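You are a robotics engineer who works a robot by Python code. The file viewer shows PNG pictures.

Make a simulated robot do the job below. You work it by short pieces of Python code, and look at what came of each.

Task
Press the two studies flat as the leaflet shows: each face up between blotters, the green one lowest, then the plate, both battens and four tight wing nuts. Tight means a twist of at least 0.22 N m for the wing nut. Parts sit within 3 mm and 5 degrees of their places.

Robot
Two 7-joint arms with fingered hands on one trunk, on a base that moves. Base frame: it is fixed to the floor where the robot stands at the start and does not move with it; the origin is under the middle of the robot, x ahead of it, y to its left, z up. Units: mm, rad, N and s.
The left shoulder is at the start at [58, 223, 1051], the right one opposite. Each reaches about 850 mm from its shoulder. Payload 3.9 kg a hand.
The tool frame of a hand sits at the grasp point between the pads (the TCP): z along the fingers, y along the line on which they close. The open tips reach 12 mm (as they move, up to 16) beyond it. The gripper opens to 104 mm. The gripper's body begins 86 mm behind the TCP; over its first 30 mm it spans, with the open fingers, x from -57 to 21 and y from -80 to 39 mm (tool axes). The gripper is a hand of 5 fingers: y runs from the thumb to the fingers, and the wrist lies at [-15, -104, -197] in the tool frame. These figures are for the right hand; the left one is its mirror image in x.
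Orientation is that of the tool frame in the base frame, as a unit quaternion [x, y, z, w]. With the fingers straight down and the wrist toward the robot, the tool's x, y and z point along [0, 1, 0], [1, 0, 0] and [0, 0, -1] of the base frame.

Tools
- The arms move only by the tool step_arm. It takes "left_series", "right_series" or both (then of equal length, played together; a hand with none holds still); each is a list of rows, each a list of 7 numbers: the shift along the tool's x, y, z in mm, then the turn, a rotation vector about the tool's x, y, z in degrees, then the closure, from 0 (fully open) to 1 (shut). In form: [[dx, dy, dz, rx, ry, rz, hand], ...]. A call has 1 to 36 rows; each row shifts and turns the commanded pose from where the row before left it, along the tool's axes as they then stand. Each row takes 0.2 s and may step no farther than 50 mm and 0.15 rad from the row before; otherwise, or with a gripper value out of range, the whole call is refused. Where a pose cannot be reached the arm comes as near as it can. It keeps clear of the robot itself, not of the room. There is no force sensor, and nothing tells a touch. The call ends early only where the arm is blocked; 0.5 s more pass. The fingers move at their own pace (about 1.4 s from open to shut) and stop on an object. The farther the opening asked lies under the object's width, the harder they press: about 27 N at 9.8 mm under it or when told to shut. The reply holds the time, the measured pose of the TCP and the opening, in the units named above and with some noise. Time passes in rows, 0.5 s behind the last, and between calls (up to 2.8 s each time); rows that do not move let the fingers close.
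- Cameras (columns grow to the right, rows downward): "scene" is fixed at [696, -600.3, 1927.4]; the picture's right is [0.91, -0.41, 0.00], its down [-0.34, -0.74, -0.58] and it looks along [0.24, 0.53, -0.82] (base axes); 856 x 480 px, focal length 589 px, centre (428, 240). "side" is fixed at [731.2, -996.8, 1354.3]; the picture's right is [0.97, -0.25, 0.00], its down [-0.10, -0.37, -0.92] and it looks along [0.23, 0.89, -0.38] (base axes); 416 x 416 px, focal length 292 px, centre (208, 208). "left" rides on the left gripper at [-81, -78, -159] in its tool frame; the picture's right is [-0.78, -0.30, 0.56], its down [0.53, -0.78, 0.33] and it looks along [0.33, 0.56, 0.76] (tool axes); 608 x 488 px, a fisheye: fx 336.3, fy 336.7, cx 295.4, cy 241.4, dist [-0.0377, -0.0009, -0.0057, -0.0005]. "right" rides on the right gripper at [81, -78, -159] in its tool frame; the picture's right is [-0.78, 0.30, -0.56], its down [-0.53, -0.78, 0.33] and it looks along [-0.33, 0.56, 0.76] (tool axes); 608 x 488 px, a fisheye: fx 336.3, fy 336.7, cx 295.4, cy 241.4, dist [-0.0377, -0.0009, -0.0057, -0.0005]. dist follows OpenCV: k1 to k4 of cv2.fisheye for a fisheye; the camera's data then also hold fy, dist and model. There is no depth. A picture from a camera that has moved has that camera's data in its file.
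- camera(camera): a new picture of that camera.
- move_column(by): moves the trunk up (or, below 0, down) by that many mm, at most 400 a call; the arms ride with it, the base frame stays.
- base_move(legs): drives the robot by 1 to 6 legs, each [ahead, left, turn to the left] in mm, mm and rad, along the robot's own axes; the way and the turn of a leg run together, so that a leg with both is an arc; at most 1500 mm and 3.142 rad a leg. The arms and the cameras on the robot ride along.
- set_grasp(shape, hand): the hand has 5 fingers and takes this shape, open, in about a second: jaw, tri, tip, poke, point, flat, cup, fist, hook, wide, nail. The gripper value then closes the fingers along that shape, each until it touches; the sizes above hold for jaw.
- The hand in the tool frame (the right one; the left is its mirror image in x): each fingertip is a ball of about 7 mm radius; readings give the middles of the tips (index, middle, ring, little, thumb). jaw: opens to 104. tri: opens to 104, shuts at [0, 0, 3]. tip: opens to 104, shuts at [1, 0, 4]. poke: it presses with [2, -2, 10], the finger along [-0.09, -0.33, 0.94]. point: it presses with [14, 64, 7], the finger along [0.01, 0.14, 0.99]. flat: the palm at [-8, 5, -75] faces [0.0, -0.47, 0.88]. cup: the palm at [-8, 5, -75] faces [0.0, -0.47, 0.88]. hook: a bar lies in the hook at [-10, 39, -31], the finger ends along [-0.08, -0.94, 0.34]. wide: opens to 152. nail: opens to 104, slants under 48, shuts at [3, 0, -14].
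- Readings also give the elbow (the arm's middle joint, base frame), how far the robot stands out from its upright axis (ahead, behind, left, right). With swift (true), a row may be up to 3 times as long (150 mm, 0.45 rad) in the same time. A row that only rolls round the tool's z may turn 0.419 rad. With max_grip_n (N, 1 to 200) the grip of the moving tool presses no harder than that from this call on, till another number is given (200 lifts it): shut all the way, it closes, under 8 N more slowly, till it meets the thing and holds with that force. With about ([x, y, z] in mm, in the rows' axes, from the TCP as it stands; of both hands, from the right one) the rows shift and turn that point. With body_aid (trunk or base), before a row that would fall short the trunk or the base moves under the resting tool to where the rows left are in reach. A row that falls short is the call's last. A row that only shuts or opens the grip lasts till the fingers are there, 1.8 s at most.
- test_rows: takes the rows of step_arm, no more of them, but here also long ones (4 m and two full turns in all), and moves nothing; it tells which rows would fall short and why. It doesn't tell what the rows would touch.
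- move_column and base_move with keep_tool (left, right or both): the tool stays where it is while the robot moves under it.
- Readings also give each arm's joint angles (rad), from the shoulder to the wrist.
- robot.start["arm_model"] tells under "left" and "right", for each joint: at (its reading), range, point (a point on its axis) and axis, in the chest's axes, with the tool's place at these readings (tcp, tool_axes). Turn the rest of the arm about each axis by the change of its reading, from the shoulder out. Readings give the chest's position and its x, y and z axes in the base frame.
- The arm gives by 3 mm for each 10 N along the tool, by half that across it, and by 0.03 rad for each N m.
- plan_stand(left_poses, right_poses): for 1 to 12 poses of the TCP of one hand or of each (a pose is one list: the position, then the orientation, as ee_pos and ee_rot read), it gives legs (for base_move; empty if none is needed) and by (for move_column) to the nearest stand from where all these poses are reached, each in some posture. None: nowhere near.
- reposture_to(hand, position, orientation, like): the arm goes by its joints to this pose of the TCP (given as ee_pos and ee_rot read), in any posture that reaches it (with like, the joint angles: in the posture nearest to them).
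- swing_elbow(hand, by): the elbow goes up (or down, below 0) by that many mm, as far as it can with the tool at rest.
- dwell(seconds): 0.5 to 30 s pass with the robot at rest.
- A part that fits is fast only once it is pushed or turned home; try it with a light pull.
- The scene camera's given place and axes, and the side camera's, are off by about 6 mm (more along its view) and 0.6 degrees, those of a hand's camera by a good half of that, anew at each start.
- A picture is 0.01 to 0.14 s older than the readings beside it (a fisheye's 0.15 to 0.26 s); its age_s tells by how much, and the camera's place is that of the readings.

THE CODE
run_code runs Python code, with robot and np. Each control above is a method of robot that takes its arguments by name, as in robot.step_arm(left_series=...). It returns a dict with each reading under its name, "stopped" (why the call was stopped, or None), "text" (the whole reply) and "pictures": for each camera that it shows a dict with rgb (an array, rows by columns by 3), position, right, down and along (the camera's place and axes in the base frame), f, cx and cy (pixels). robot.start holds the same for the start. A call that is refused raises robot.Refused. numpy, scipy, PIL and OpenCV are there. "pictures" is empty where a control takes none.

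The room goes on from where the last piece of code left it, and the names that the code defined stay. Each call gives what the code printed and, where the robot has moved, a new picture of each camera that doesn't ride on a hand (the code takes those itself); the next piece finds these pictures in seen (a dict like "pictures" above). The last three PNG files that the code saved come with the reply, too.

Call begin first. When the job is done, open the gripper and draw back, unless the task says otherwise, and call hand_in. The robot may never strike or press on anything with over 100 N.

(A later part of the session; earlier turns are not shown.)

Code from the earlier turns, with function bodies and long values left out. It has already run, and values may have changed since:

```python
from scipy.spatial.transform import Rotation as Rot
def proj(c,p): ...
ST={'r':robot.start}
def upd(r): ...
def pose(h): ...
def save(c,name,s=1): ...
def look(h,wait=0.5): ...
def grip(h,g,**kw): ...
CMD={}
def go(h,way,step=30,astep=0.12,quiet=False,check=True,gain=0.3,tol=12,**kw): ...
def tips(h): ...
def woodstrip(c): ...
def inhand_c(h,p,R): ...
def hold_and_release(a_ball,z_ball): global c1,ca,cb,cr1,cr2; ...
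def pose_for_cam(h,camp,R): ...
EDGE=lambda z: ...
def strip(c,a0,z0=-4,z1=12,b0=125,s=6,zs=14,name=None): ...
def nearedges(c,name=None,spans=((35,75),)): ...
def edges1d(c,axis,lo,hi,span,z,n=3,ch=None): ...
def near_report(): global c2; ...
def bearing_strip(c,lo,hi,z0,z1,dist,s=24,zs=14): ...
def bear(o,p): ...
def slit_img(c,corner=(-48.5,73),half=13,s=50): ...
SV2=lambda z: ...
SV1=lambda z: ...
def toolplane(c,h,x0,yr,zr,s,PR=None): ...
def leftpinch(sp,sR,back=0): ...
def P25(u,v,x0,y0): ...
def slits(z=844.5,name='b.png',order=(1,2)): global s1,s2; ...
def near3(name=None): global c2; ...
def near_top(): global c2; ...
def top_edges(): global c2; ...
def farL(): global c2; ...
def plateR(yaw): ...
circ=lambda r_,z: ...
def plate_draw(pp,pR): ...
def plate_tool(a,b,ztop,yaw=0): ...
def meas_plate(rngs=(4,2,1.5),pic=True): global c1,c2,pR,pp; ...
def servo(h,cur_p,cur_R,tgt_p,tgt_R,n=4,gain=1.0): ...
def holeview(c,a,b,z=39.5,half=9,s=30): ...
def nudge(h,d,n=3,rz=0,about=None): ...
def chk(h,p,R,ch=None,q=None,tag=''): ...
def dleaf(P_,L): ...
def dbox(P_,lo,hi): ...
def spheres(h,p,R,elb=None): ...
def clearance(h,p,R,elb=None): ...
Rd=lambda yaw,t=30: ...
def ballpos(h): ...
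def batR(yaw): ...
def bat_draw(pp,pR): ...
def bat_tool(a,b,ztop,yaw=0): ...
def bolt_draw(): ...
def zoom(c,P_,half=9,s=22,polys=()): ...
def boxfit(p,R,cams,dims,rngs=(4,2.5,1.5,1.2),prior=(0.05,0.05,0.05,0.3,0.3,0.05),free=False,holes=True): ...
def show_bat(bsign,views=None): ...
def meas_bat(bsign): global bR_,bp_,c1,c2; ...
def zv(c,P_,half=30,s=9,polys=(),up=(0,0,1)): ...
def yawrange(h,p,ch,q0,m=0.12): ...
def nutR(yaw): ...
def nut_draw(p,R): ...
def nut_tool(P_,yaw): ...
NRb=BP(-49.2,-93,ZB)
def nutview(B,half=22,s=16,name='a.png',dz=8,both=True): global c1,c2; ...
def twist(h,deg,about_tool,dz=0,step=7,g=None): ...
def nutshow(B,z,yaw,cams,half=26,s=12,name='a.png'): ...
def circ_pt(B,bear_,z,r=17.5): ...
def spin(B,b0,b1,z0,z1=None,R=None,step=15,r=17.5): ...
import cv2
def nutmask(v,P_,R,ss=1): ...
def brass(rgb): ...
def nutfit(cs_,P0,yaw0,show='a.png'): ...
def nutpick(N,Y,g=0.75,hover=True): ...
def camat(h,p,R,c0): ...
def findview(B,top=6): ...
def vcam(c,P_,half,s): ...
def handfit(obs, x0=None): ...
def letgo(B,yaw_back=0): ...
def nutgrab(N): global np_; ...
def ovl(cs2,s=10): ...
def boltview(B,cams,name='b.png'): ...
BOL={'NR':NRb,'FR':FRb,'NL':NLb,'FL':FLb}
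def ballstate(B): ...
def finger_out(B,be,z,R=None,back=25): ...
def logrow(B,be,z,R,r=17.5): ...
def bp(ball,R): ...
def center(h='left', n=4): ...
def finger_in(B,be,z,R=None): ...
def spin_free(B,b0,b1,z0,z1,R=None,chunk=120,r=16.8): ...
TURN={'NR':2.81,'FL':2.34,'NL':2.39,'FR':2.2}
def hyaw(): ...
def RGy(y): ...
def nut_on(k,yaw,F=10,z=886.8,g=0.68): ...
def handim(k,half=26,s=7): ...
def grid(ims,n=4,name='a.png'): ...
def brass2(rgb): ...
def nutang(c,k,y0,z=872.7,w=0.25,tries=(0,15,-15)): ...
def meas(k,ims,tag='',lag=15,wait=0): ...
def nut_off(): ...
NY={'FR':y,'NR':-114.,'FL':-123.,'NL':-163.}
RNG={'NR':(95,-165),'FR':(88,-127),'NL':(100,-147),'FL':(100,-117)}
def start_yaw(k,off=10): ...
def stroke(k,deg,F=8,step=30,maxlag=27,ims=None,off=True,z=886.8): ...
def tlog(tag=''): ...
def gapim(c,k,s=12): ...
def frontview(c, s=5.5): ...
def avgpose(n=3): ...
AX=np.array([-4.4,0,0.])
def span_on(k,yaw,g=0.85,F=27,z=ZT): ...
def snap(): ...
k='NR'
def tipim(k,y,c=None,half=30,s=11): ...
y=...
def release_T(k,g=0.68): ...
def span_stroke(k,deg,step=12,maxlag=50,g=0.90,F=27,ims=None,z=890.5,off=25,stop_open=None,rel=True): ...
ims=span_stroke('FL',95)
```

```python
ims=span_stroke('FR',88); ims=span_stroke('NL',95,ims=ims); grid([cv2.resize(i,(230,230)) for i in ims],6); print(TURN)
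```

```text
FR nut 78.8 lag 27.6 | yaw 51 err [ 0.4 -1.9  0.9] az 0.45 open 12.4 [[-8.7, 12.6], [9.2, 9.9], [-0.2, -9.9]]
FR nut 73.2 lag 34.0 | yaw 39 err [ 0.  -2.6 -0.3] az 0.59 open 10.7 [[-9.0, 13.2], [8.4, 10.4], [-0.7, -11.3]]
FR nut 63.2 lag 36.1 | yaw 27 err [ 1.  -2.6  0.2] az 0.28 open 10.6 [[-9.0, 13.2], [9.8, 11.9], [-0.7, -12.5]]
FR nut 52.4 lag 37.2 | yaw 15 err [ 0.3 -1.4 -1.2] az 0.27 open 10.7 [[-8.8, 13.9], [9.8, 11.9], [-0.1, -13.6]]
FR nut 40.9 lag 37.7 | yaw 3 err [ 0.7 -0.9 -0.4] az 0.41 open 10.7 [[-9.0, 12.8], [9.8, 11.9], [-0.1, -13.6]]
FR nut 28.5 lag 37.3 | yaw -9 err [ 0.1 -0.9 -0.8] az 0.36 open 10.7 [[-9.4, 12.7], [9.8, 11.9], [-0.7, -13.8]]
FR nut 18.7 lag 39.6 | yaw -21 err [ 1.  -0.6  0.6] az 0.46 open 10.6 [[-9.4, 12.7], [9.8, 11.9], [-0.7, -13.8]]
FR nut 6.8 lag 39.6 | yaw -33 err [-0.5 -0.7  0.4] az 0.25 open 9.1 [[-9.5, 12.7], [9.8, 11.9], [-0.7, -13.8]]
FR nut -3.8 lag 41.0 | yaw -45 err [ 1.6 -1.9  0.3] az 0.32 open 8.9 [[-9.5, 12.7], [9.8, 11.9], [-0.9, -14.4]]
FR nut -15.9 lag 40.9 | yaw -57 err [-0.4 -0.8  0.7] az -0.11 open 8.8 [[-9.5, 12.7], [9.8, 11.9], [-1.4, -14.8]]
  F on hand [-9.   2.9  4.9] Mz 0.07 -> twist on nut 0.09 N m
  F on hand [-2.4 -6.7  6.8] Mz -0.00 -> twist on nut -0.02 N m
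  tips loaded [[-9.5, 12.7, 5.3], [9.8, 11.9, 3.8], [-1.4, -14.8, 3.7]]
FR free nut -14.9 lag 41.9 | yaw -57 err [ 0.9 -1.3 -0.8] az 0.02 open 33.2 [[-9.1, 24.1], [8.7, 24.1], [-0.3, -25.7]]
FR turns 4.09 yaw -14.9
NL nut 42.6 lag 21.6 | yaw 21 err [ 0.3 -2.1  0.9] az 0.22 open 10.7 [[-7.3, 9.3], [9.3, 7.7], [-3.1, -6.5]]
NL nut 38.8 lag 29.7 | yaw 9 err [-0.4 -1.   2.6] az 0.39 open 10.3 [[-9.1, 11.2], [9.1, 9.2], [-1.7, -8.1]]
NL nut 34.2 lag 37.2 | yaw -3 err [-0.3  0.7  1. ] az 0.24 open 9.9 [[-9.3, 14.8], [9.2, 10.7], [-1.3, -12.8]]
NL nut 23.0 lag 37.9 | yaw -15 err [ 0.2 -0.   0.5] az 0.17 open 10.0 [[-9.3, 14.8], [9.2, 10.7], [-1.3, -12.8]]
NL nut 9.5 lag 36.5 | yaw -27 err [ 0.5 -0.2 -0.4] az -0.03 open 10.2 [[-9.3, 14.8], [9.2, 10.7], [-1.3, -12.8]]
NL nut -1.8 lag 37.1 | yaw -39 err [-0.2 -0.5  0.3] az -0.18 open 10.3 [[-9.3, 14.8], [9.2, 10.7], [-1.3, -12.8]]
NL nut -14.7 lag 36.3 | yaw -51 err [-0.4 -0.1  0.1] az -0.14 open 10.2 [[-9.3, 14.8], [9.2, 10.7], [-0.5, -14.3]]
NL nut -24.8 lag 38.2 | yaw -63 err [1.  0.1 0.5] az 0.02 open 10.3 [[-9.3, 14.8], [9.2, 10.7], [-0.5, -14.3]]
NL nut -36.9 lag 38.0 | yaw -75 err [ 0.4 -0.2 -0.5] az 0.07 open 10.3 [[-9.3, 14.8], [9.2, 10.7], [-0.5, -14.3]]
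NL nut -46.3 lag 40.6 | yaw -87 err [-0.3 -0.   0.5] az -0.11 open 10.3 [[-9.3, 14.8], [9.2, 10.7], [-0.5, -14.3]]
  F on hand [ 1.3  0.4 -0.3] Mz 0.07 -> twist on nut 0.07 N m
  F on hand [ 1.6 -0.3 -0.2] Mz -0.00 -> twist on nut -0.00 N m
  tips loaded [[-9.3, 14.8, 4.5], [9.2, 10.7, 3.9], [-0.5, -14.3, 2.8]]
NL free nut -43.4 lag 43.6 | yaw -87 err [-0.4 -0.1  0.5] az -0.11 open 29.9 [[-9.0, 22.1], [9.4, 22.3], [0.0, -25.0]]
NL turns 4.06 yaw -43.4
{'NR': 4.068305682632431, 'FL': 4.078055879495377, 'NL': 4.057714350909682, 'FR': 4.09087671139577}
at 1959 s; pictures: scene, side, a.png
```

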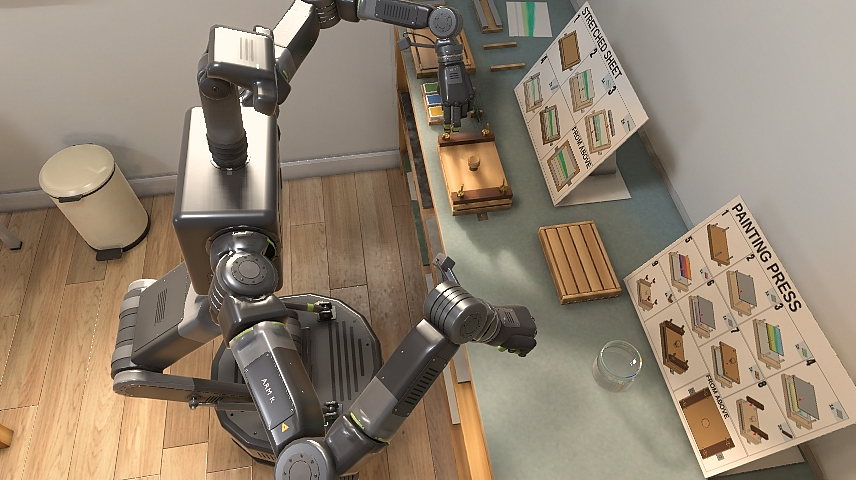

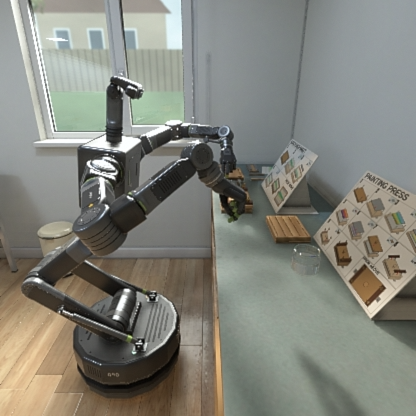

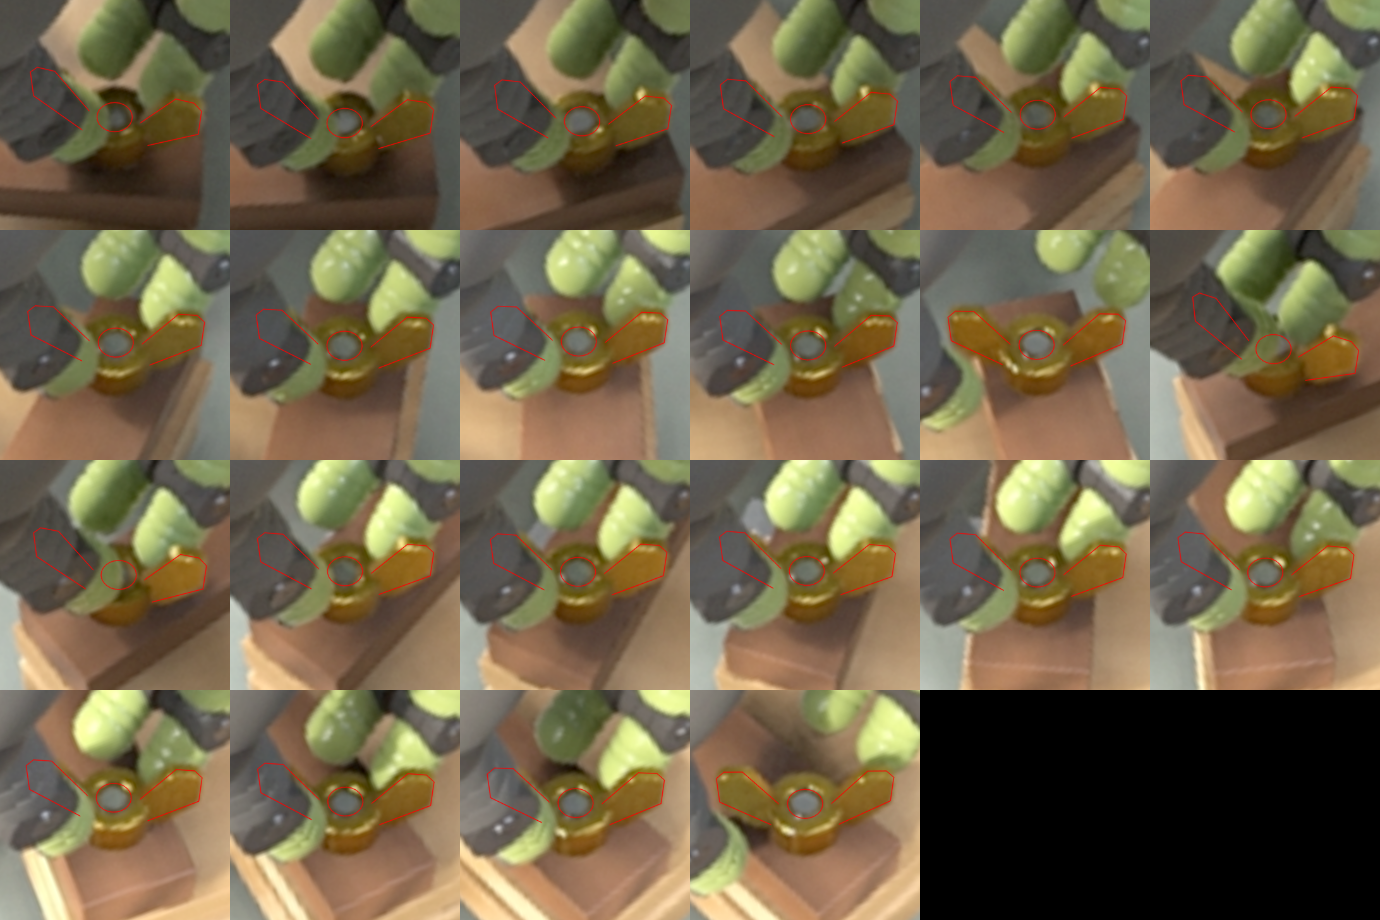

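```python
def tlog(tag=''):
    pm,Rm=pose('left'); pc,Rc=CMD['left']; t=tips('left')
    print(tag,'err',pm-pc,'az %.2f'%np.degrees(Rot.from_matrix(Rm@Rc.T).as_rotvec())[2],t[[0,4],:2].tolist())
ims=span_stroke('NR',88,off=30); ims=span_stroke('FL',88,ims=ims,off=30); grid([cv2.resize(i,(230,230)) for i in ims],6); print(TURN)
```

```text
NR nut -28.4 lag 28.6 | err [1.8 1.1 0.6] az 0.01 [[-7.5, 11.2], [-0.8, -11.7]]
NR nut -31.8 lag 37.2 | err [ 1.2 -0.1  0.9] az 0.02 [[-8.6, 11.7], [-1.3, -13.4]]
NR nut -45.3 lag 35.6 | err [0.7 0.2 0.4] az -0.01 [[-7.7, 11.5], [-0.8, -11.8]]
NR nut -54.4 lag 38.5 | err [ 1.4 -0.5 -0.3] az 0.23 [[-7.7, 11.5], [-1.0, -13.1]]
NR nut -74.4 lag 30.6 | err [1.1 0.2 1.5] az -0.07 [[-9.5, 13.1], [-1.1, -12.7]]
NR nut -81.5 lag 35.5 | err [1.  0.3 0.5] az 0.11 [[-8.3, 13.4], [-2.1, -12.6]]
NR nut -82.7 lag 46.3 | err [ 1.4 -0.1 -0. ] az 0.06 [[-8.3, 13.4], [-1.8, -14.2]]
NR nut -96.6 lag 44.4 | err [-0.   0.1  0.2] az 0.14 [[-8.3, 13.4], [-1.2, -14.4]]
NR nut -107.0 lag 45.9 | err [0.5 0.6 0.5] az 0.24 [[-8.3, 13.4], [-0.7, -12.9]]
NR nut -112.8 lag 52.2 | err [ 0.4 -0.4  1.3] az 0.22 [[-8.1, 14.0], [-1.5, -13.8]]
resists
  F on hand [ 0.  -2.8  1. ] Mz 0.19 -> twist on nut 0.19 N m
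  F on hand [-2.2 -4.8  0.2] Mz 0.05 -> twist on nut 0.05 N m
  tips loaded [[-8.7, 12.9, 3.7], [8.6, 10.5, 2.0], [-2.1, -15.1, 3.4]]
NR free nut -115.1 lag 49.8 | err [-0.1 -0.1  1.1] az -0.10 [[-8.9, 24.1], [0.2, -23.8]]
NR turns 4.31 yaw -115.1
FL nut -31.1 lag 27.6 | err [0.6 1.3 0.8] az 0.12 [[-8.1, 12.2], [-1.1, -11.1]]
FL nut -33.2 lag 37.5 | err [0.4 0.  1.4] az -0.08 [[-8.1, 12.2], [-1.6, -13.2]]
FL nut -39.6 lag 43.1 | err [ 0.7 -0.5 -0.1] az -0.11 [[-8.3, 11.5], [-1.6, -13.2]]
FL nut -51.7 lag 43.0 | err [ 0.2 -0.4  1. ] az 0.10 [[-8.3, 13.4], [-1.9, -14.3]]
FL nut -67.5 lag 39.2 | err [ 1.1 -0.1  1.1] az 0.11 [[-9.4, 11.4], [-0.9, -14.9]]
FL nut -71.4 lag 45.6 | err [ 1.3 -1.2  0.9] az 0.00 [[-8.5, 12.3], [-1.8, -14.3]]
  F on hand [20.8  4.9  0.5] Mz 0.21 -> twist on nut 0.30 N m
  F on hand [2.2 4.1 0.7] Mz 0.12 -> twist on nut 0.14 N m
  tips loaded [[-8.5, 12.3, 4.1], [8.7, 9.4, 3.3], [-2.5, -12.6, 2.2]]
FL free nut -74.0 lag 43.0 | err [-1.9 -1.8  0.7] az -0.10 [[-9.0, 23.7], [-0.3, -24.5]]
FL turns 4.20 yaw -74.0
{'NR': 4.31317587287075, 'FL': 4.203980343262254, 'NL': 4.057714350909682, 'FR': 4.09087671139577}
at 1996 s; pictures: scene, side, a.png
```

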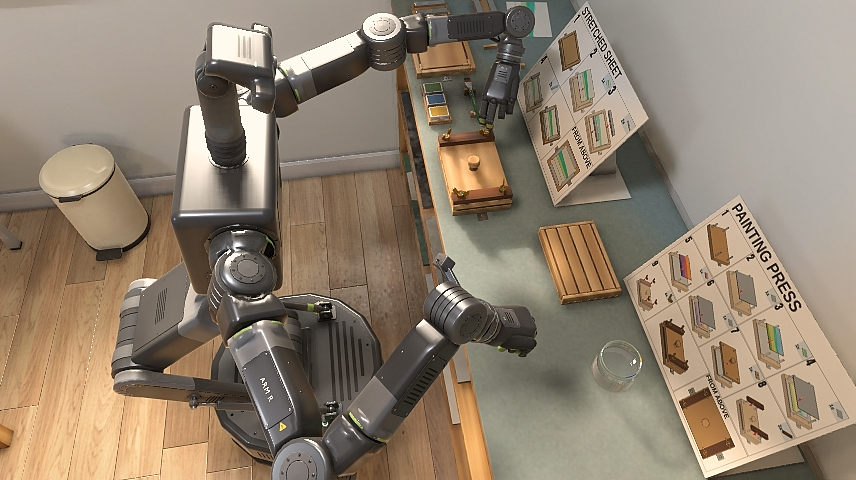

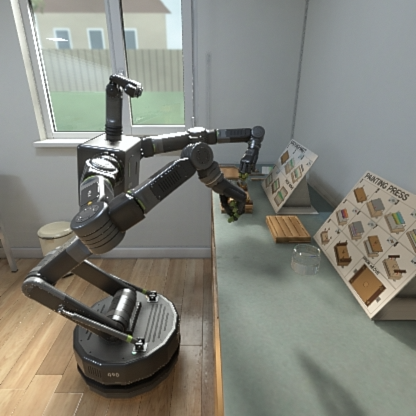

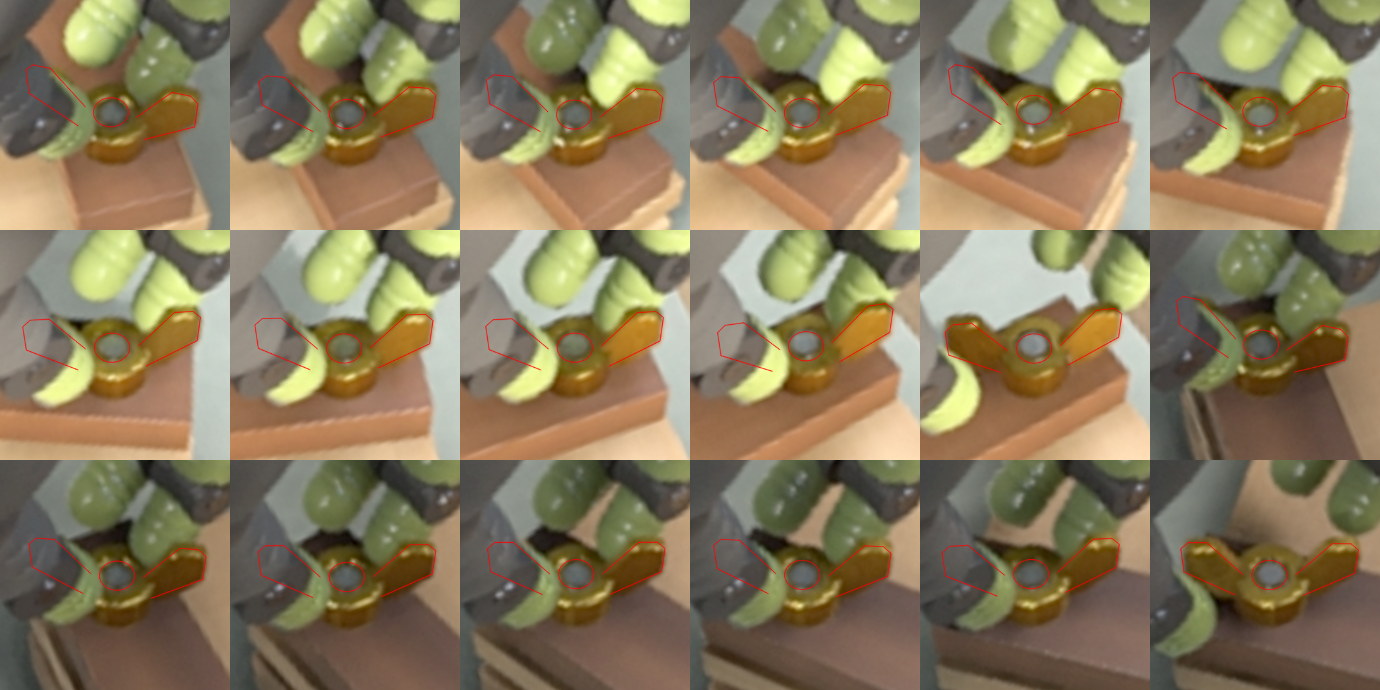

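```python
def rays(c,uv):
    x=(uv[:,0]-c['cx'])/c['f']; y=(uv[:,1]-c['cy'])/c['fy']; td=np.hypot(x,y); t=td.copy(); k=c['dist']
    for i in range(12): t=td/(1+k[0]*t**2+k[1]*t**4+k[2]*t**6+k[3]*t**8)
    s=np.sin(t)/np.maximum(td,1e-9)
    return (x*s)[:,None]*np.array(c['right'])+(y*s)[:,None]*np.array(c['down'])+np.cos(t)[:,None]*np.array(c['along'])
def raybox(o,D,lo,hi):
    with np.errstate(divide='ignore',invalid='ignore'):
        t1=(np.array(lo)-o)/D; t2=(np.array(hi)-o)/D
    tn=np.minimum(t1,t2).max(1); tf=np.maximum(t1,t2).min(1); return np.where((tn<tf)&(tn>0),tn,np.inf)
BOXES=[((1020.3,439,820),(1156.3,659,859.5)),((1020.3,444,859),(1156.3,468,872)),((1020.3,630,859),(1156.3,654,872)),((1077,538,859),(1099,560,884)),((1206,172,820),(1335,360,850)),((982,-600,780),(1552,1384,820.5)),((-3000,-3000,-10),(3000,3000,0)),((1552,-3000,0),(1600,3000,3000)),((-3000,1384,0),(3000,1400,3000))]
def depth(c,uv):
    o=np.array(c['position']); D=rays(c,uv); t=np.min([raybox(o,D,*b) for b in BOXES],0)
    n=np.array([1080-822,0,-(1425-1266.)]); n/=np.linalg.norm(n); tl=((np.array([1266,0,822])-o)@n)/(D@n); Pl=o+tl[:,None]*D
    ok=(tl>0)&(Pl[:,2]>822)&(Pl[:,2]<1080)&(Pl[:,1]>428)&(Pl[:,1]<850); t=np.where(ok,np.minimum(t,tl),t); return o+np.minimum(t,3000)[:,None]*D
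HM=np.full((488,608),255,np.uint8)
cv2.fillPoly(HM,[np.array([[0,270],[40,275],[120,195],[190,160],[290,185],[330,250],[350,300],[345,380],[280,410],[180,395],[150,488],[0,488]])],0)
yy,xx=np.mgrid[:488,:608]; HM[np.hypot(xx-300,yy-243)>318]=0; HM[:10]=0; HM[-10:]=0; HM[:,:10]=0; HM[:,-10:]=0
def gray(c):
    g=cv2.cvtColor(np.asarray(c['rgb']),cv2.COLOR_RGB2GRAY).astype(np.float32); g=np.log(g+15); g=cv2.GaussianBlur(g,(0,0),0.8)-cv2.GaussianBlur(g,(0,0),8); return np.clip(128+g*250,0,255).astype(np.uint8)
def camshift(c0,c1_,about,show=False):
    # motion of the hand from picture c0 to c1_: shift of the point 'about' (mm), rotation (rad)
    g0,g1=gray(c0),gray(c1_); p0=cv2.goodFeaturesToTrack(g0,400,0.02,7,mask=HM,blockSize=7)
    p1,st,er=cv2.calcOpticalFlowPyrLK(g0,g1,p0,None,winSize=(15,15),maxLevel=2,criteria=(3,50,0.002)); p0=p0[st[:,0]==1,0].astype(float); p1=p1[st[:,0]==1,0].astype(float)
    X=depth(c0,p0); u0=proj(c0,X); J=[]
    for i in range(6):
        e=np.zeros(3); e[i%3]=1; dX=-e*0.1 if i<3 else -np.cross(e*1e-3,X-about); J.append(((proj(c0,X+dX)-u0)/(0.1 if i<3 else 1e-3)).ravel())
    J=np.array(J).T; d=(p1-p0).ravel(); w=np.ones(len(d))
    for it in range(15):
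        x=np.linalg.lstsq(J*w[:,None],d*w,rcond=None)[0]; r=np.hypot(*(d-J@x).reshape(-1,2).T); s=max(np.median(r),0.03); w=np.repeat(1/np.sqrt(1+(r/(1.2*s))**4),2)
    sd=np.sqrt(np.diag(np.linalg.inv((J*w[:,None]).T@(J*w[:,None]))))*s
    return x[:3],x[3:],len(p0),s,sd
cA_=look('left',0.6); grip('left',0.9); cB_=look('left',0.6); grip('left',0.68); cC_=look('left',0.6)
for a_,b_ in ((cA_,cB_),(cB_,cC_)):
    t,r,n,s,sd=camshift(a_,b_,pose('left')[0]); print(np.round(t,2).tolist(),np.round(r*1000,2).tolist(),n,round(s,2),np.round(sd*[1,1,1,1e3,1e3,1e3],2).tolist())
save(np.where(HM[...,None]>0,cB_['rgb'],cB_['rgb']//3),'a.png')
```

```text
[0.0, 0.01, -0.04] [-0.04, 0.04, 0.1] 207 0.03 [0.01, 0.01, 0.01, 0.02, 0.02, 0.01]
[-0.01, 0.01, -0.01] [0.01, 0.01, -0.03] 210 0.03 [0.0, 0.0, 0.01, 0.01, 0.02, 0.01]
at 2001 s; pictures: scene, side, a.png
```

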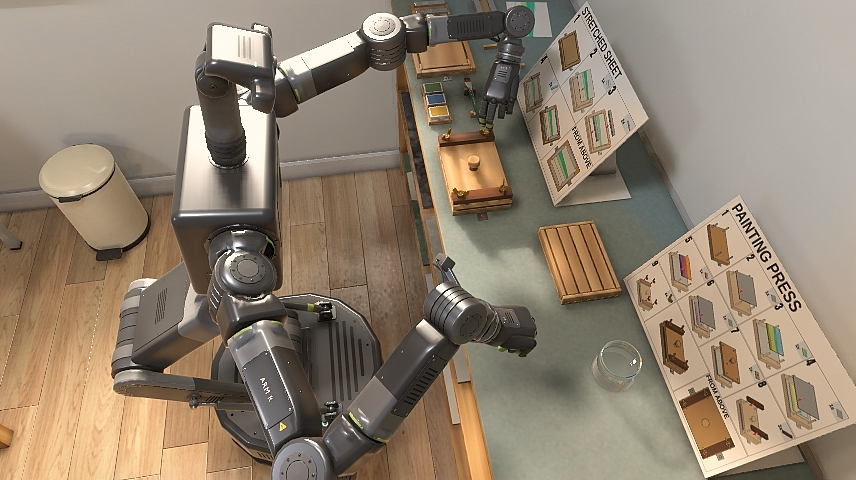

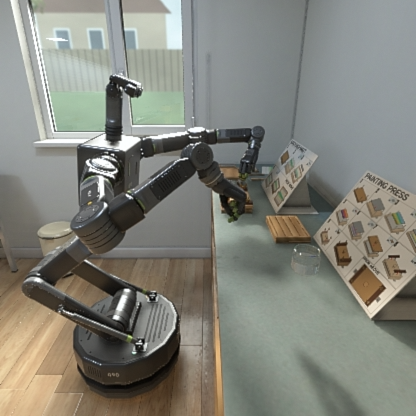

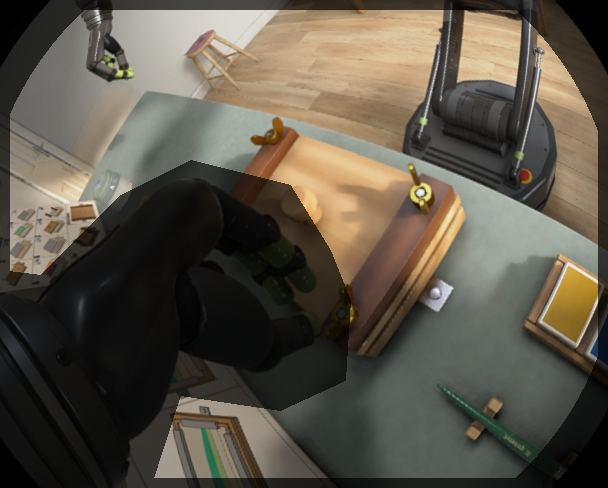

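```python
TQ={k:[] for k in BOL}
def release_T(k,g=0.68):
    c0=look('left',0.8); t1=tips('left').copy(); grip('left',g); c1_=look('left',0.9); pm,Rm=pose('left')
    t,r,n,s,sd=camshift(c1_,c0,pm); Fh=Rm@((Rm.T@t)/np.array([.15,.15,.3])); M=r/0.03
    rr=(pm-BOL[k])/1000; Tn=M[2]+rr[0]*Fh[1]-rr[1]*Fh[0]
    print('  GAUGE %s: F'%k,Fh,'M',np.round(M,3).tolist(),'-> twist %.3f N m'%Tn,'(n %d, res %.2f)'%(n,s),'tips',t1[[0,1,4]].tolist()); return Tn
def span_stroke(k,deg,step=12,maxlag=50,g=0.90,F=27,ims=None,z=890.5,off=30,rel=True):
    ims=[] if ims is None else ims
    span_on(k,start_yaw(k,off),g=g,F=F,z=z); y0=meas(k,ims,k,lag=off); yb=NY[k]+round((y0-NY[k])/180)*180; y=y0
    while hyaw()>RNG[k][1]+1 and yb-y<deg-4:
        d=min(step,hyaw()-RNG[k][1]); twist('left',-d,AX); y=meas(k,ims,k,lag=min(y-hyaw(),45))
        if y-hyaw()>maxlag: print('resists'); break
    Tn=release_T(k); y=meas(k,ims,k+' free',lag=y-hyaw(),wait=0); nudge('left',[0,0,40],n=3)
    NY[k]=y; TURN[k]+=(yb-y)/360; print(k,'turns %.2f'%TURN[k],'yaw',round(y,1)); TQ[k].append((round(TURN[k],2),round(Tn,3)))
    return ims
ims=span_stroke('FR',75); ims=span_stroke('NL',80,ims=ims); grid([cv2.resize(i,(230,230)) for i in ims],6); print(TURN)
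```

```text
FR nut -18.0 lag 26.9 | err [ 1.3  0.3 -0.7] az 0.04 [[-7.7, 10.5], [-0.8, -12.4]]
FR nut -26.8 lag 30.1 | err [-0.1 -1.5 -0.5] az -0.03 [[-9.2, 12.4], [-0.2, -13.6]]
FR nut -36.8 lag 32.1 | err [ 0.3  0.3 -0.2] az -0.13 [[-9.2, 12.4], [-0.3, -14.3]]
FR nut -52.0 lag 28.9 | err [ 1.3 -0.4 -0.7] az -0.18 [[-9.2, 12.4], [-0.3, -14.3]]
FR nut -64.6 lag 28.3 | err [-0.4 -0.7 -1. ] az -0.04 [[-9.2, 12.4], [-0.3, -14.3]]
FR nut -74.9 lag 30.0 | err [ 0.8 -1.3  0.3] az 0.11 [[-9.2, 12.4], [-1.4, -15.2]]
FR nut -85.0 lag 31.9 | err [ 0.5 -1.3 -1.6] az 0.03 [[-9.2, 12.4], [-1.4, -15.2]]
FR nut -84.8 lag 42.2 | err [ 1.3 -0.9 -1.5] az 0.15 [[-8.7, 13.9], [-2.0, -15.1]]
  GAUGE FR: F [-0.  -1.4  0.6] M [-0.007, 0.004, 0.063] -> twist 0.056 N m (n 115, res 0.10) tips [[-8.7, 13.9, 4.5], [9.5, 9.8, 3.9], [-2.0, -15.1, 3.6]]
FR free nut -81.6 lag 45.4 | err [ 1.4 -0.6 -1.5] az -0.01 [[-8.3, 23.9], [0.4, -25.1]]
FR turns 4.28 yaw -81.6
NL nut -47.2 lag 26.2 | err [0.4 0.4 1.7] az 0.20 [[-9.2, 11.9], [-0.8, -10.7]]
NL nut -53.2 lag 32.2 | err [ 0.8 -0.2  1. ] az 0.15 [[-8.7, 12.8], [-1.0, -13.7]]
NL nut -68.4 lag 29.0 | err [0.9 0.2 0.9] az 0.10 [[-8.7, 12.8], [0.3, -12.6]]
NL nut -77.3 lag 32.0 | err [ 0.3 -1.2  1.2] az 0.28 [[-8.6, 12.0], [-0.5, -13.7]]
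NL nut -88.7 lag 32.7 | err [ 0.9 -1.2  2.4] az 0.06 [[-8.6, 12.0], [-0.5, -13.7]]
NL nut -95.6 lag 37.8 | err [ 1.3 -1.   2.4] az 0.42 [[-8.6, 12.0], [-0.3, -12.8]]
NL nut -104.8 lag 40.6 | err [ 0.9 -0.  -0. ] az 0.27 [[-7.4, 12.9], [-0.3, -12.8]]
NL nut -104.9 lag 42.1 | err [ 0.8 -0.4  1.3] az 0.49 [[-8.5, 12.3], [-0.6, -14.7]]
  GAUGE NL: F [1.4 4.4 0.6] M [0.001, -0.013, 0.08] -> twist 0.093 N m (n 241, res 0.13) tips [[-8.8, 11.2, 4.3], [8.9, 12.0, 4.1], [-0.6, -14.7, 3.4]]
NL free nut -105.6 lag 41.4 | err [-0.9 -1.3  1.2] az 0.33 [[-8.7, 23.8], [0.0, -25.3]]
NL turns 4.23 yaw -105.6
{'NR': 4.31317587287075, 'FL': 4.203980343262254, 'NL': 4.230553835912168, 'FR': 4.276048244044835}
at 2038 s; pictures: scene, side, a.png
```

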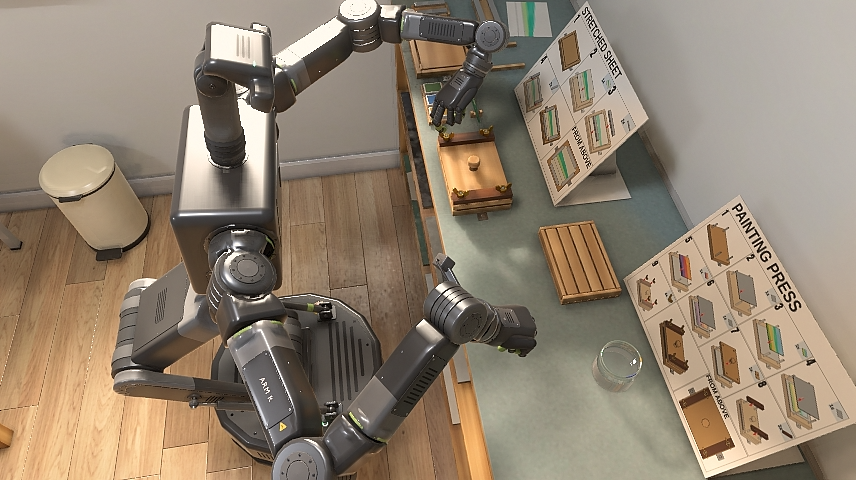

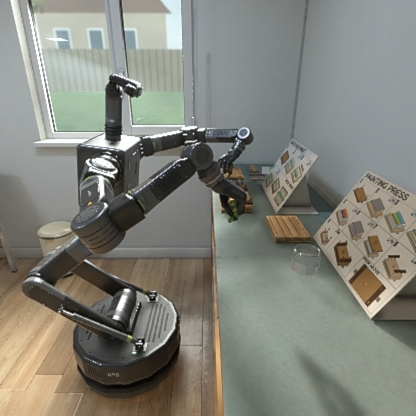

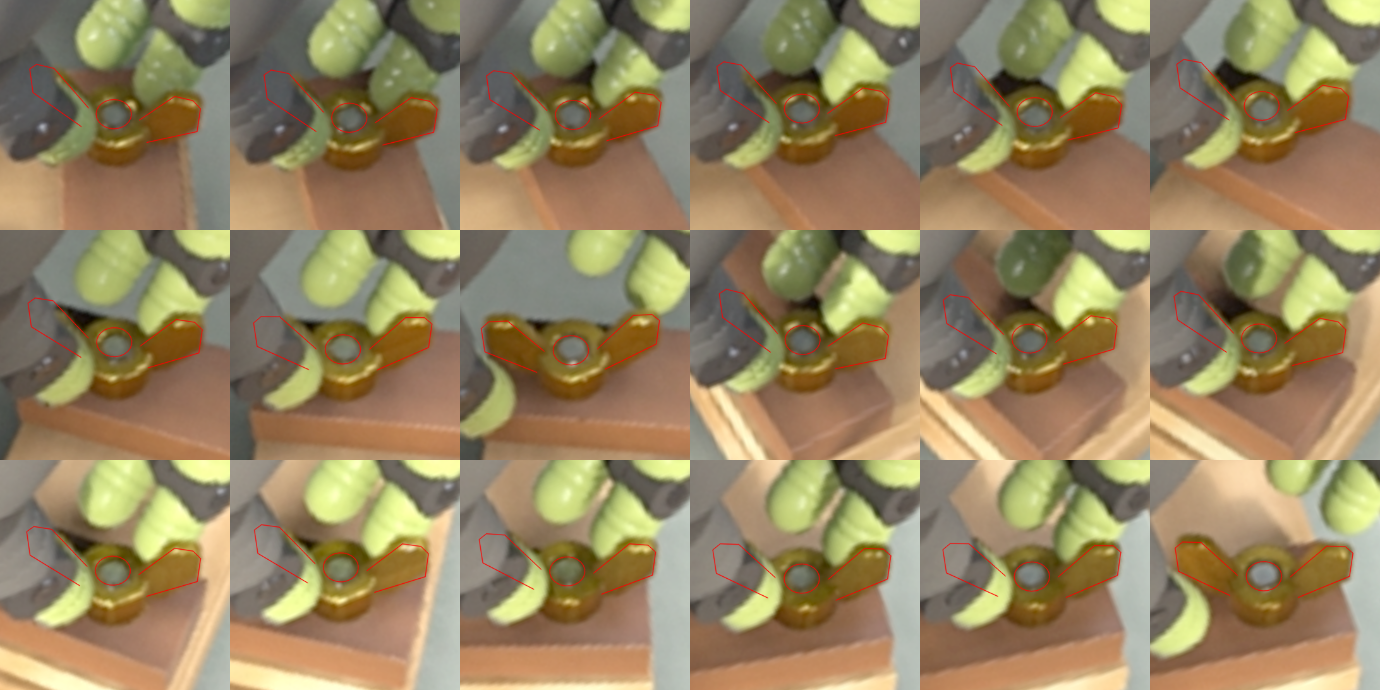

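```python
k='NR'; ims=[]
span_on(k,start_yaw(k,42),g=0.8,z=890.0); y0=meas(k,ims,k,lag=42)
grip('left',1.0,max_grip_n=20); y=meas(k,ims,k,lag=30); print(tips('left')[[0,1,4]].tolist())
for i in range(4):
    twist('left',-10,AX); y=meas(k,ims,k,lag=min(y-hyaw(),45)); print(tips('left')[[0,1,4]].tolist())
    if y-hyaw()>45: break
save(tipim(k,y),'b.png')
Tn=release_T(k); y=meas(k,ims,k+' free',lag=y-hyaw()); grid(ims,4)
```

```text
NR nut 63.1 lag 40.3 | err [-0.6  0.1 -0.2] az 0.08 [[-8.2, 16.4], [-1.6, -16.5]]
NR nut 60.0 lag 37.1 | err [-0.2  0.7 -0.4] az 0.08 [[-9.6, 13.3], [-0.4, -17.0]]
[[-9.6, 13.3, 3.9], [8.3, 6.1, 4.3], [-0.4, -17.0, 3.5]]
NR nut 57.3 lag 44.4 | err [-0.8  0.6 -0.4] az 0.43 [[-8.8, 11.6], [-2.1, -11.1]]
[[-8.8, 11.6, 2.9], [8.4, -2.1, -0.6], [-2.1, -11.1, 2.1]]
NR nut 37.2 lag 34.4 | err [-0.6  1.4  0.9] az 0.45 [[-9.8, 10.4], [-2.1, -11.1]]
[[-9.8, 10.4, 3.5], [10.2, -2.7, -1.8], [-2.1, -11.1, 2.1]]
NR nut 30.1 lag 37.2 | err [0.1 1.2 0.7] az 0.45 [[-8.7, 9.5], [-2.1, -11.1]]
[[-8.7, 9.5, 3.5], [10.2, -2.7, -1.8], [-2.1, -11.1, 2.1]]
NR nut 20.4 lag 37.5 | err [0.3 0.9 0.4] az 0.37 [[-9.3, 10.6], [-1.8, -11.6]]
[[-9.3, 10.6, 3.9], [10.8, -3.6, -1.3], [-1.8, -11.6, 2.9]]
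tip in nut frame [-9.6 -6.2 14. ]
tip in nut frame [15.  -6.9 18.9]
tip in nut frame [ 9.7  7.  14.5]
  GAUGE NR: F [ 2.5 10.5 -0.2] M [0.036, -0.016, 0.123] -> twist 0.133 N m (n 152, res 0.07) tips [[-9.3, 10.6, 3.9], [10.2, -2.7, -1.0], [-0.7, -10.9, 2.5]]
NR free nut 21.9 lag 39.0 | err [0.7 0.1 1.2] az 0.11 [[-8.9, 24.1], [0.1, -26.0]]
at 2056 s; pictures: scene, side, b.png, a.png
```

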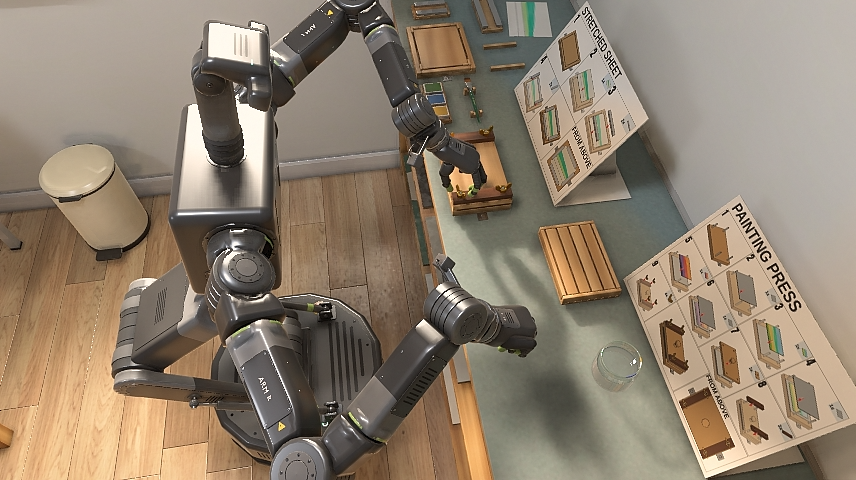

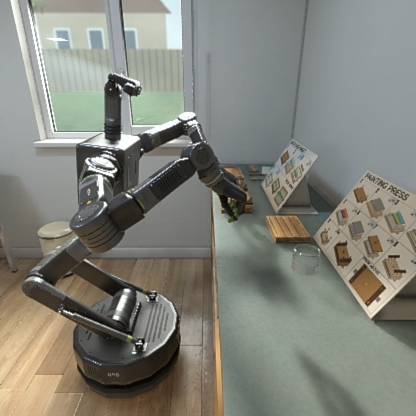

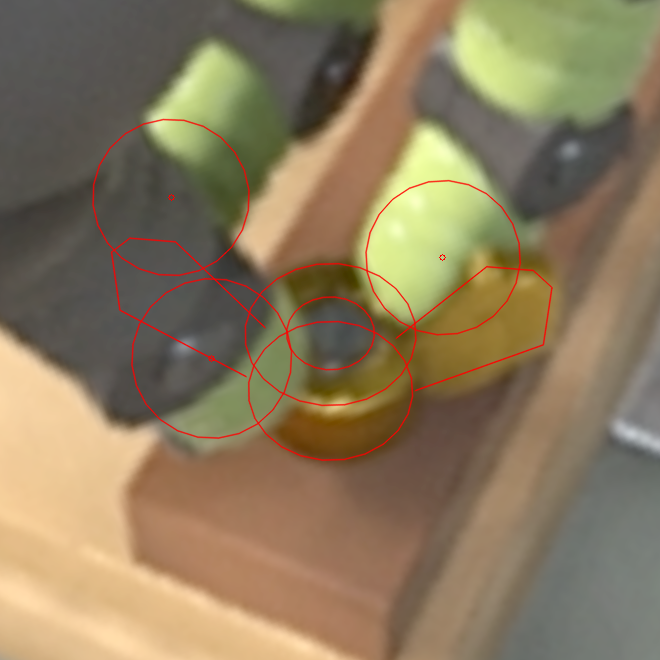

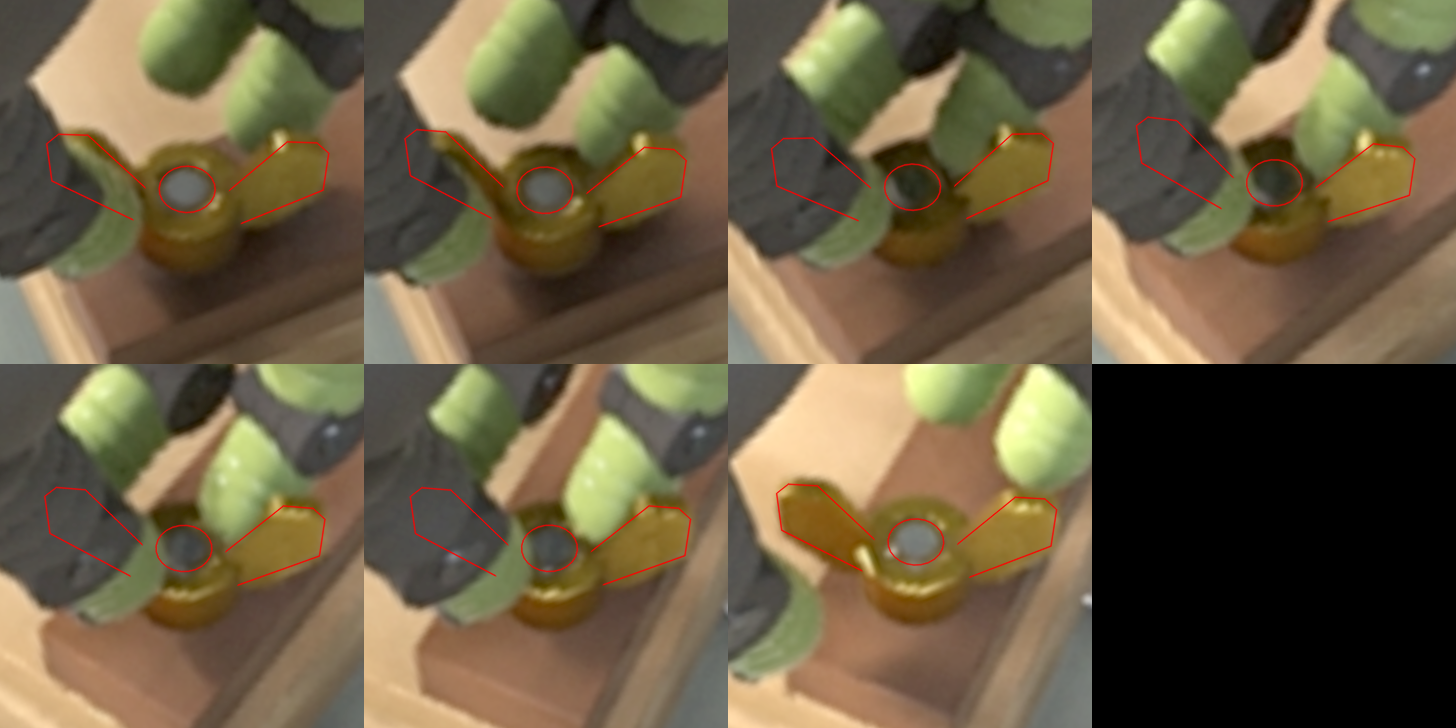

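```python
TURN['NR']+=(64.9-y)/360; NY['NR']=y; TQ['NR'].append((round(TURN['NR'],2),round(Tn,3))); nudge('left',[0,0,40],n=3)
def tight_stroke(k,to_turns,F=27,step=10,maxlag=52,z=890.0,off=38,ims=None,verbose=True):
    ims=[] if ims is None else ims
    span_on(k,start_yaw(k,off),g=0.78,F=F,z=z); y0=meas(k,ims,k+' open',lag=off); yb=NY[k]+round((y0-NY[k])/180)*180
    grip('left',1.0,max_grip_n=F); upd(robot.dwell(seconds=0.8)); y=y0
    goal=yb-(to_turns-TURN[k])*360
    while hyaw()>RNG[k][1]+1 and y>goal+4:
        d=min(step,hyaw()-RNG[k][1]); twist('left',-d,AX); y=meas(k,ims,k,lag=min(max(y-hyaw(),30),48))
        if y-hyaw()>maxlag: print('resists'); break
    Tn=release_T(k); y=meas(k,ims,k+' free',lag=y-hyaw()); nudge('left',[0,0,40],n=3)
    NY[k]=y; TURN[k]+=(yb-y)/360; TQ[k].append((round(float(TURN[k]),2),round(float(Tn),3))); print(k,'yaw',round(y,1),TQ[k])
    return ims
ims=tight_stroke('FL',4.43); ims=tight_stroke('FR',4.45,ims=ims); ims=tight_stroke('NL',4.42,ims=ims); grid([cv2.resize(i,(200,200)) for i in ims],7)
```

```text
FL open nut 103.7 lag 35.7 | err [-0.4  0.5 -0.3] az -0.07 [[-8.2, 18.2], [-0.1, -20.8]]
FL nut 97.0 lag 39.0 | err [-2.9  2.3  0.7] az 0.57 [[-9.5, 4.7], [-6.3, -6.1]]
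FL nut 96.4 lag 48.4 | err [-3.3  2.3  1.1] az 0.77 [[-9.5, 4.7], [-6.3, -6.1]]
FL nut 79.7 lag 41.7 | err [-1.6  2.2  1.9] az 0.64 [[-9.1, 6.3], [-6.3, -6.1]]
FL nut 67.5 lag 39.5 | err [-1.8  3.4  0.9] az 0.45 [[-10.2, 5.0], [-7.2, -6.0]]
FL nut 58.5 lag 40.6 | err [-0.1  2.4  0.5] az 0.69 [[-10.2, 5.0], [-7.2, -6.0]]
FL nut 50.8 lag 42.8 | err [-0.1  3.   0.1] az 0.65 [[-10.2, 5.0], [-7.9, -5.7]]
FL nut 44.7 lag 46.8 | err [0.6 2.6 1.1] az 0.78 [[-8.9, 5.7], [-7.9, -5.7]]
FL nut 44.4 lag 56.4 | err [0.1 4.3 1.8] az 0.88 [[-9.7, 7.1], [-9.5, -5.4]]
resists
  GAUGE FL: F [ 3.1 30.6  1. ] M [0.041, -0.123, 0.417] -> twist 0.475 N m (n 186, res 0.08) tips [[-9.7, 7.1, 3.9], [11.0, -9.3, -3.9], [-9.5, -5.4, 1.1]]
FL free nut 36.2 lag 48.2 | err [1.5 0.8 0.8] az 0.12 [[-8.7, 23.8], [-0.1, -25.0]]
FL yaw 36.2 [(4.4, 0.475)]
FR open nut 95.3 lag 34.9 | err [-0.  -0.9 -1.3] az -0.09 [[-7.7, 17.5], [-0.2, -19.2]]
FR nut 88.6 lag 38.2 | err [-1.4  0.9 -0. ] az 0.27 [[-9.3, 6.5], [-4.8, -3.3]]
FR nut 98.4 lag 58.0 | err [-1.9  1.1  1.1] az 0.51 [[-8.9, 7.6], [-5.1, -3.7]]
resists
  GAUGE FR: F [-8.5  7.1  3.2] M [0.013, 0.198, 0.238] -> twist 0.244 N m (n 162, res 0.08) tips [[-8.9, 7.6, 3.0], [9.3, -2.7, 0.8], [-5.1, -3.7, 2.0]]
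FR free nut 77.0 lag 36.6 | err [-0.3  0.   0.6] az 0.10 [[-9.2, 23.7], [0.1, -24.8]]
FR yaw 77.0 [(4.28, np.float64(0.056)), (4.34, 0.244)]
NL open nut 71.9 lag 35.5 | err [ 0.1  0.9 -0.8] az 0.21 [[-9.8, 18.0], [0.1, -17.3]]
NL nut 82.9 lag 56.5 | err [-1.4 -1.  -0.3] az 0.14 [[-6.3, 9.0], [-5.2, -4.8]]
resists
  GAUGE NL: F [-4.3 -3.6  7.9] M [-0.083, -0.115, 0.129] -> twist 0.154 N m (n 128, res 0.13) tips [[-6.3, 9.0, 3.2], [8.6, -2.7, 0.3], [-5.2, -4.1, 0.6]]
NL free nut 77.2 lag 50.8 | err [-1.2 -0.9 -1.4] az -0.11 [[-8.1, 24.3], [-0.7, -24.9]]
NL yaw 77.2 [(4.23, np.float64(0.093)), (4.22, 0.154)]
at 2109 s; pictures: scene, side, a.png
```

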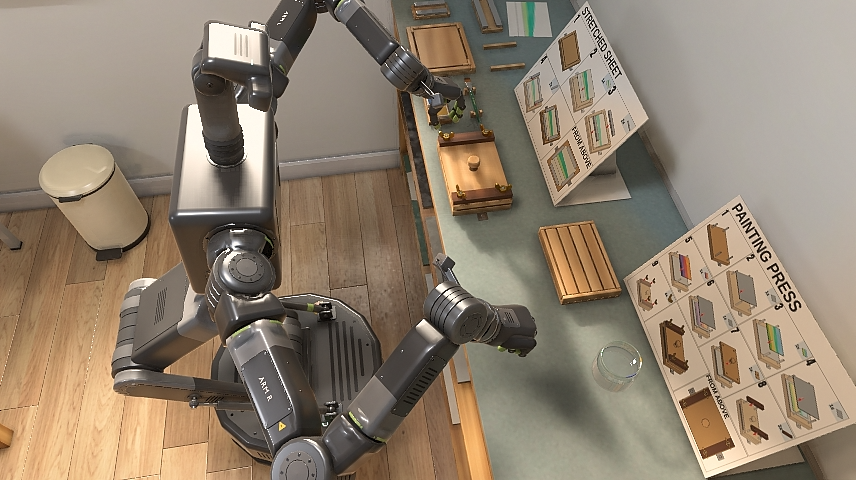

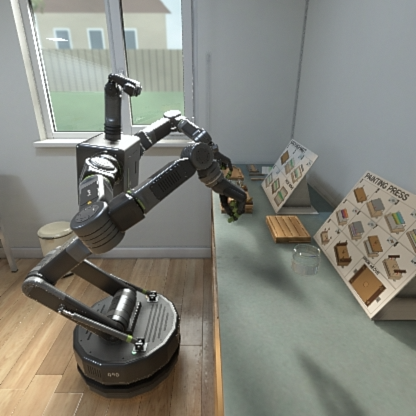

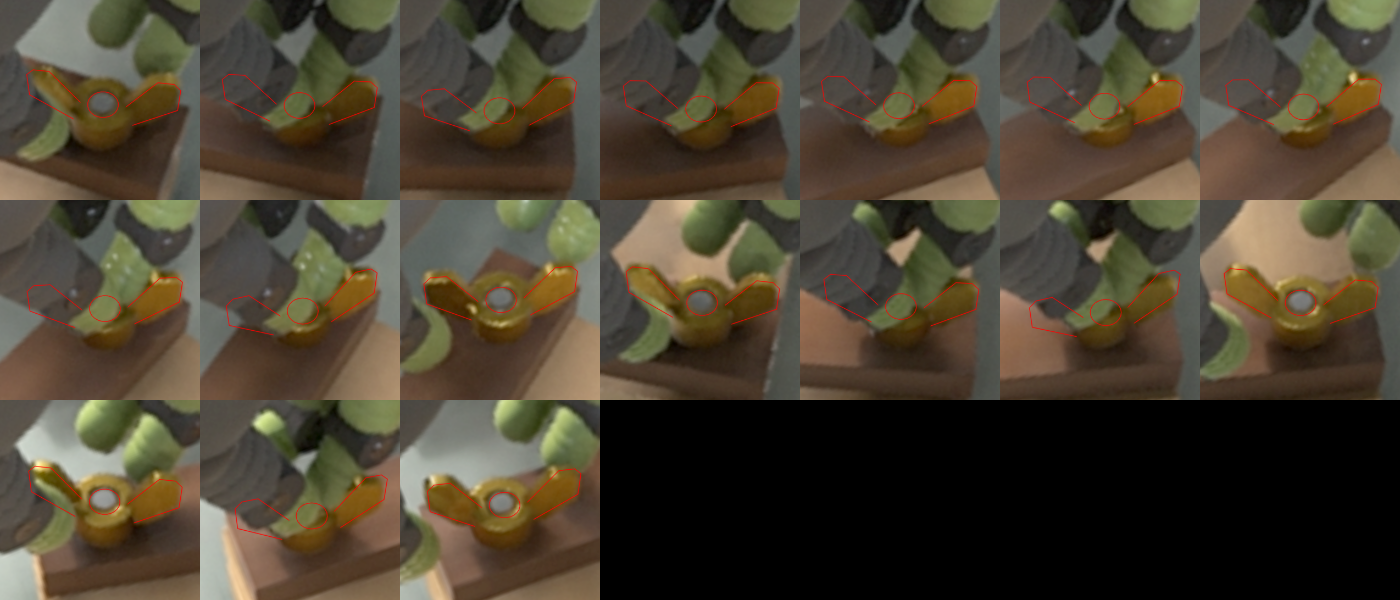

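```python
def freefit(k,ims,yg):
    c=look('left',0); y,im=nutang(c,k,yg,w=1.0,tries=(0,12,-12)); ims.append(im); return y
def bite(k,delta,F=16,lag0=36,ims=None):
    # hand is open, down at the nut
    yb=NY[k]+round((hyaw()+lag0-NY[k])/180)*180
    B=BOL[k]; yw=yb-lag0; tgt=np.array([B[0],B[1],889.8])-RGy(yw)@AX
    if abs(yw-hyaw())>0.5: go('left',[(tgt,RGy(yw),None,2)],gain=0,quiet=True)
    grip('left',1.0,max_grip_n=F); upd(robot.dwell(seconds=0.6)); twist('left',-delta,AX,step=4)
    ims.append(zv(look('left',0),B+[0,0,2],half=26,s=7)); Tn=release_T(k); y=freefit(k,ims,yb-delta/2)
    TURN[k]+=(yb-y)/360; NY[k]=y; TQ[k].append((round(float(TURN[k]),2),round(float(Tn),3))); print(k,'moved %.1f'%(yb-y),'end lag %.1f'%(y-hyaw()),'T %.3f'%Tn); return Tn,yb-y
def arrive(k,ims):
    span_on(k,start_yaw(k,36),g=0.68,F=16,z=889.8); yb=NY[k]+round((hyaw()+36-NY[k])/180)*180; y=freefit(k,ims,yb); print(k,'found at %.1f (kept %.1f)'%(y,yb)); TURN[k]+=(yb-y)/360; NY[k]=y
ims=[]; k='NL'; arrive(k,ims)
for dl in (18,22): 
    Tn,mv=bite(k,dl,ims=ims)
    if Tn>0.33: break
grid(ims,3)
```

```text
NL found at 71.9 (kept 77.2)
  GAUGE NL: F [-0.2  1.1  2.5] M [0.039, -0.071, 0.089] -> twist 0.088 N m (n 136, res 0.09) tips [[-8.6, 7.9, 4.3], [10.7, -0.1, 2.1], [-4.3, -6.3, 0.5]]
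NL moved 21.2 end lag 32.8 T 0.088
  GAUGE NL: F [ 2.9 -2.4  7.6] M [0.004, -0.111, 0.125] -> twist 0.110 N m (n 186, res 0.09) tips [[-7.8, 7.0, 3.2], [8.6, -1.4, 0.9], [-5.2, -5.2, 0.8]]
NL moved 19.3 end lag 38.7 T 0.110
at 2129 s; pictures: scene, side, a.png
```

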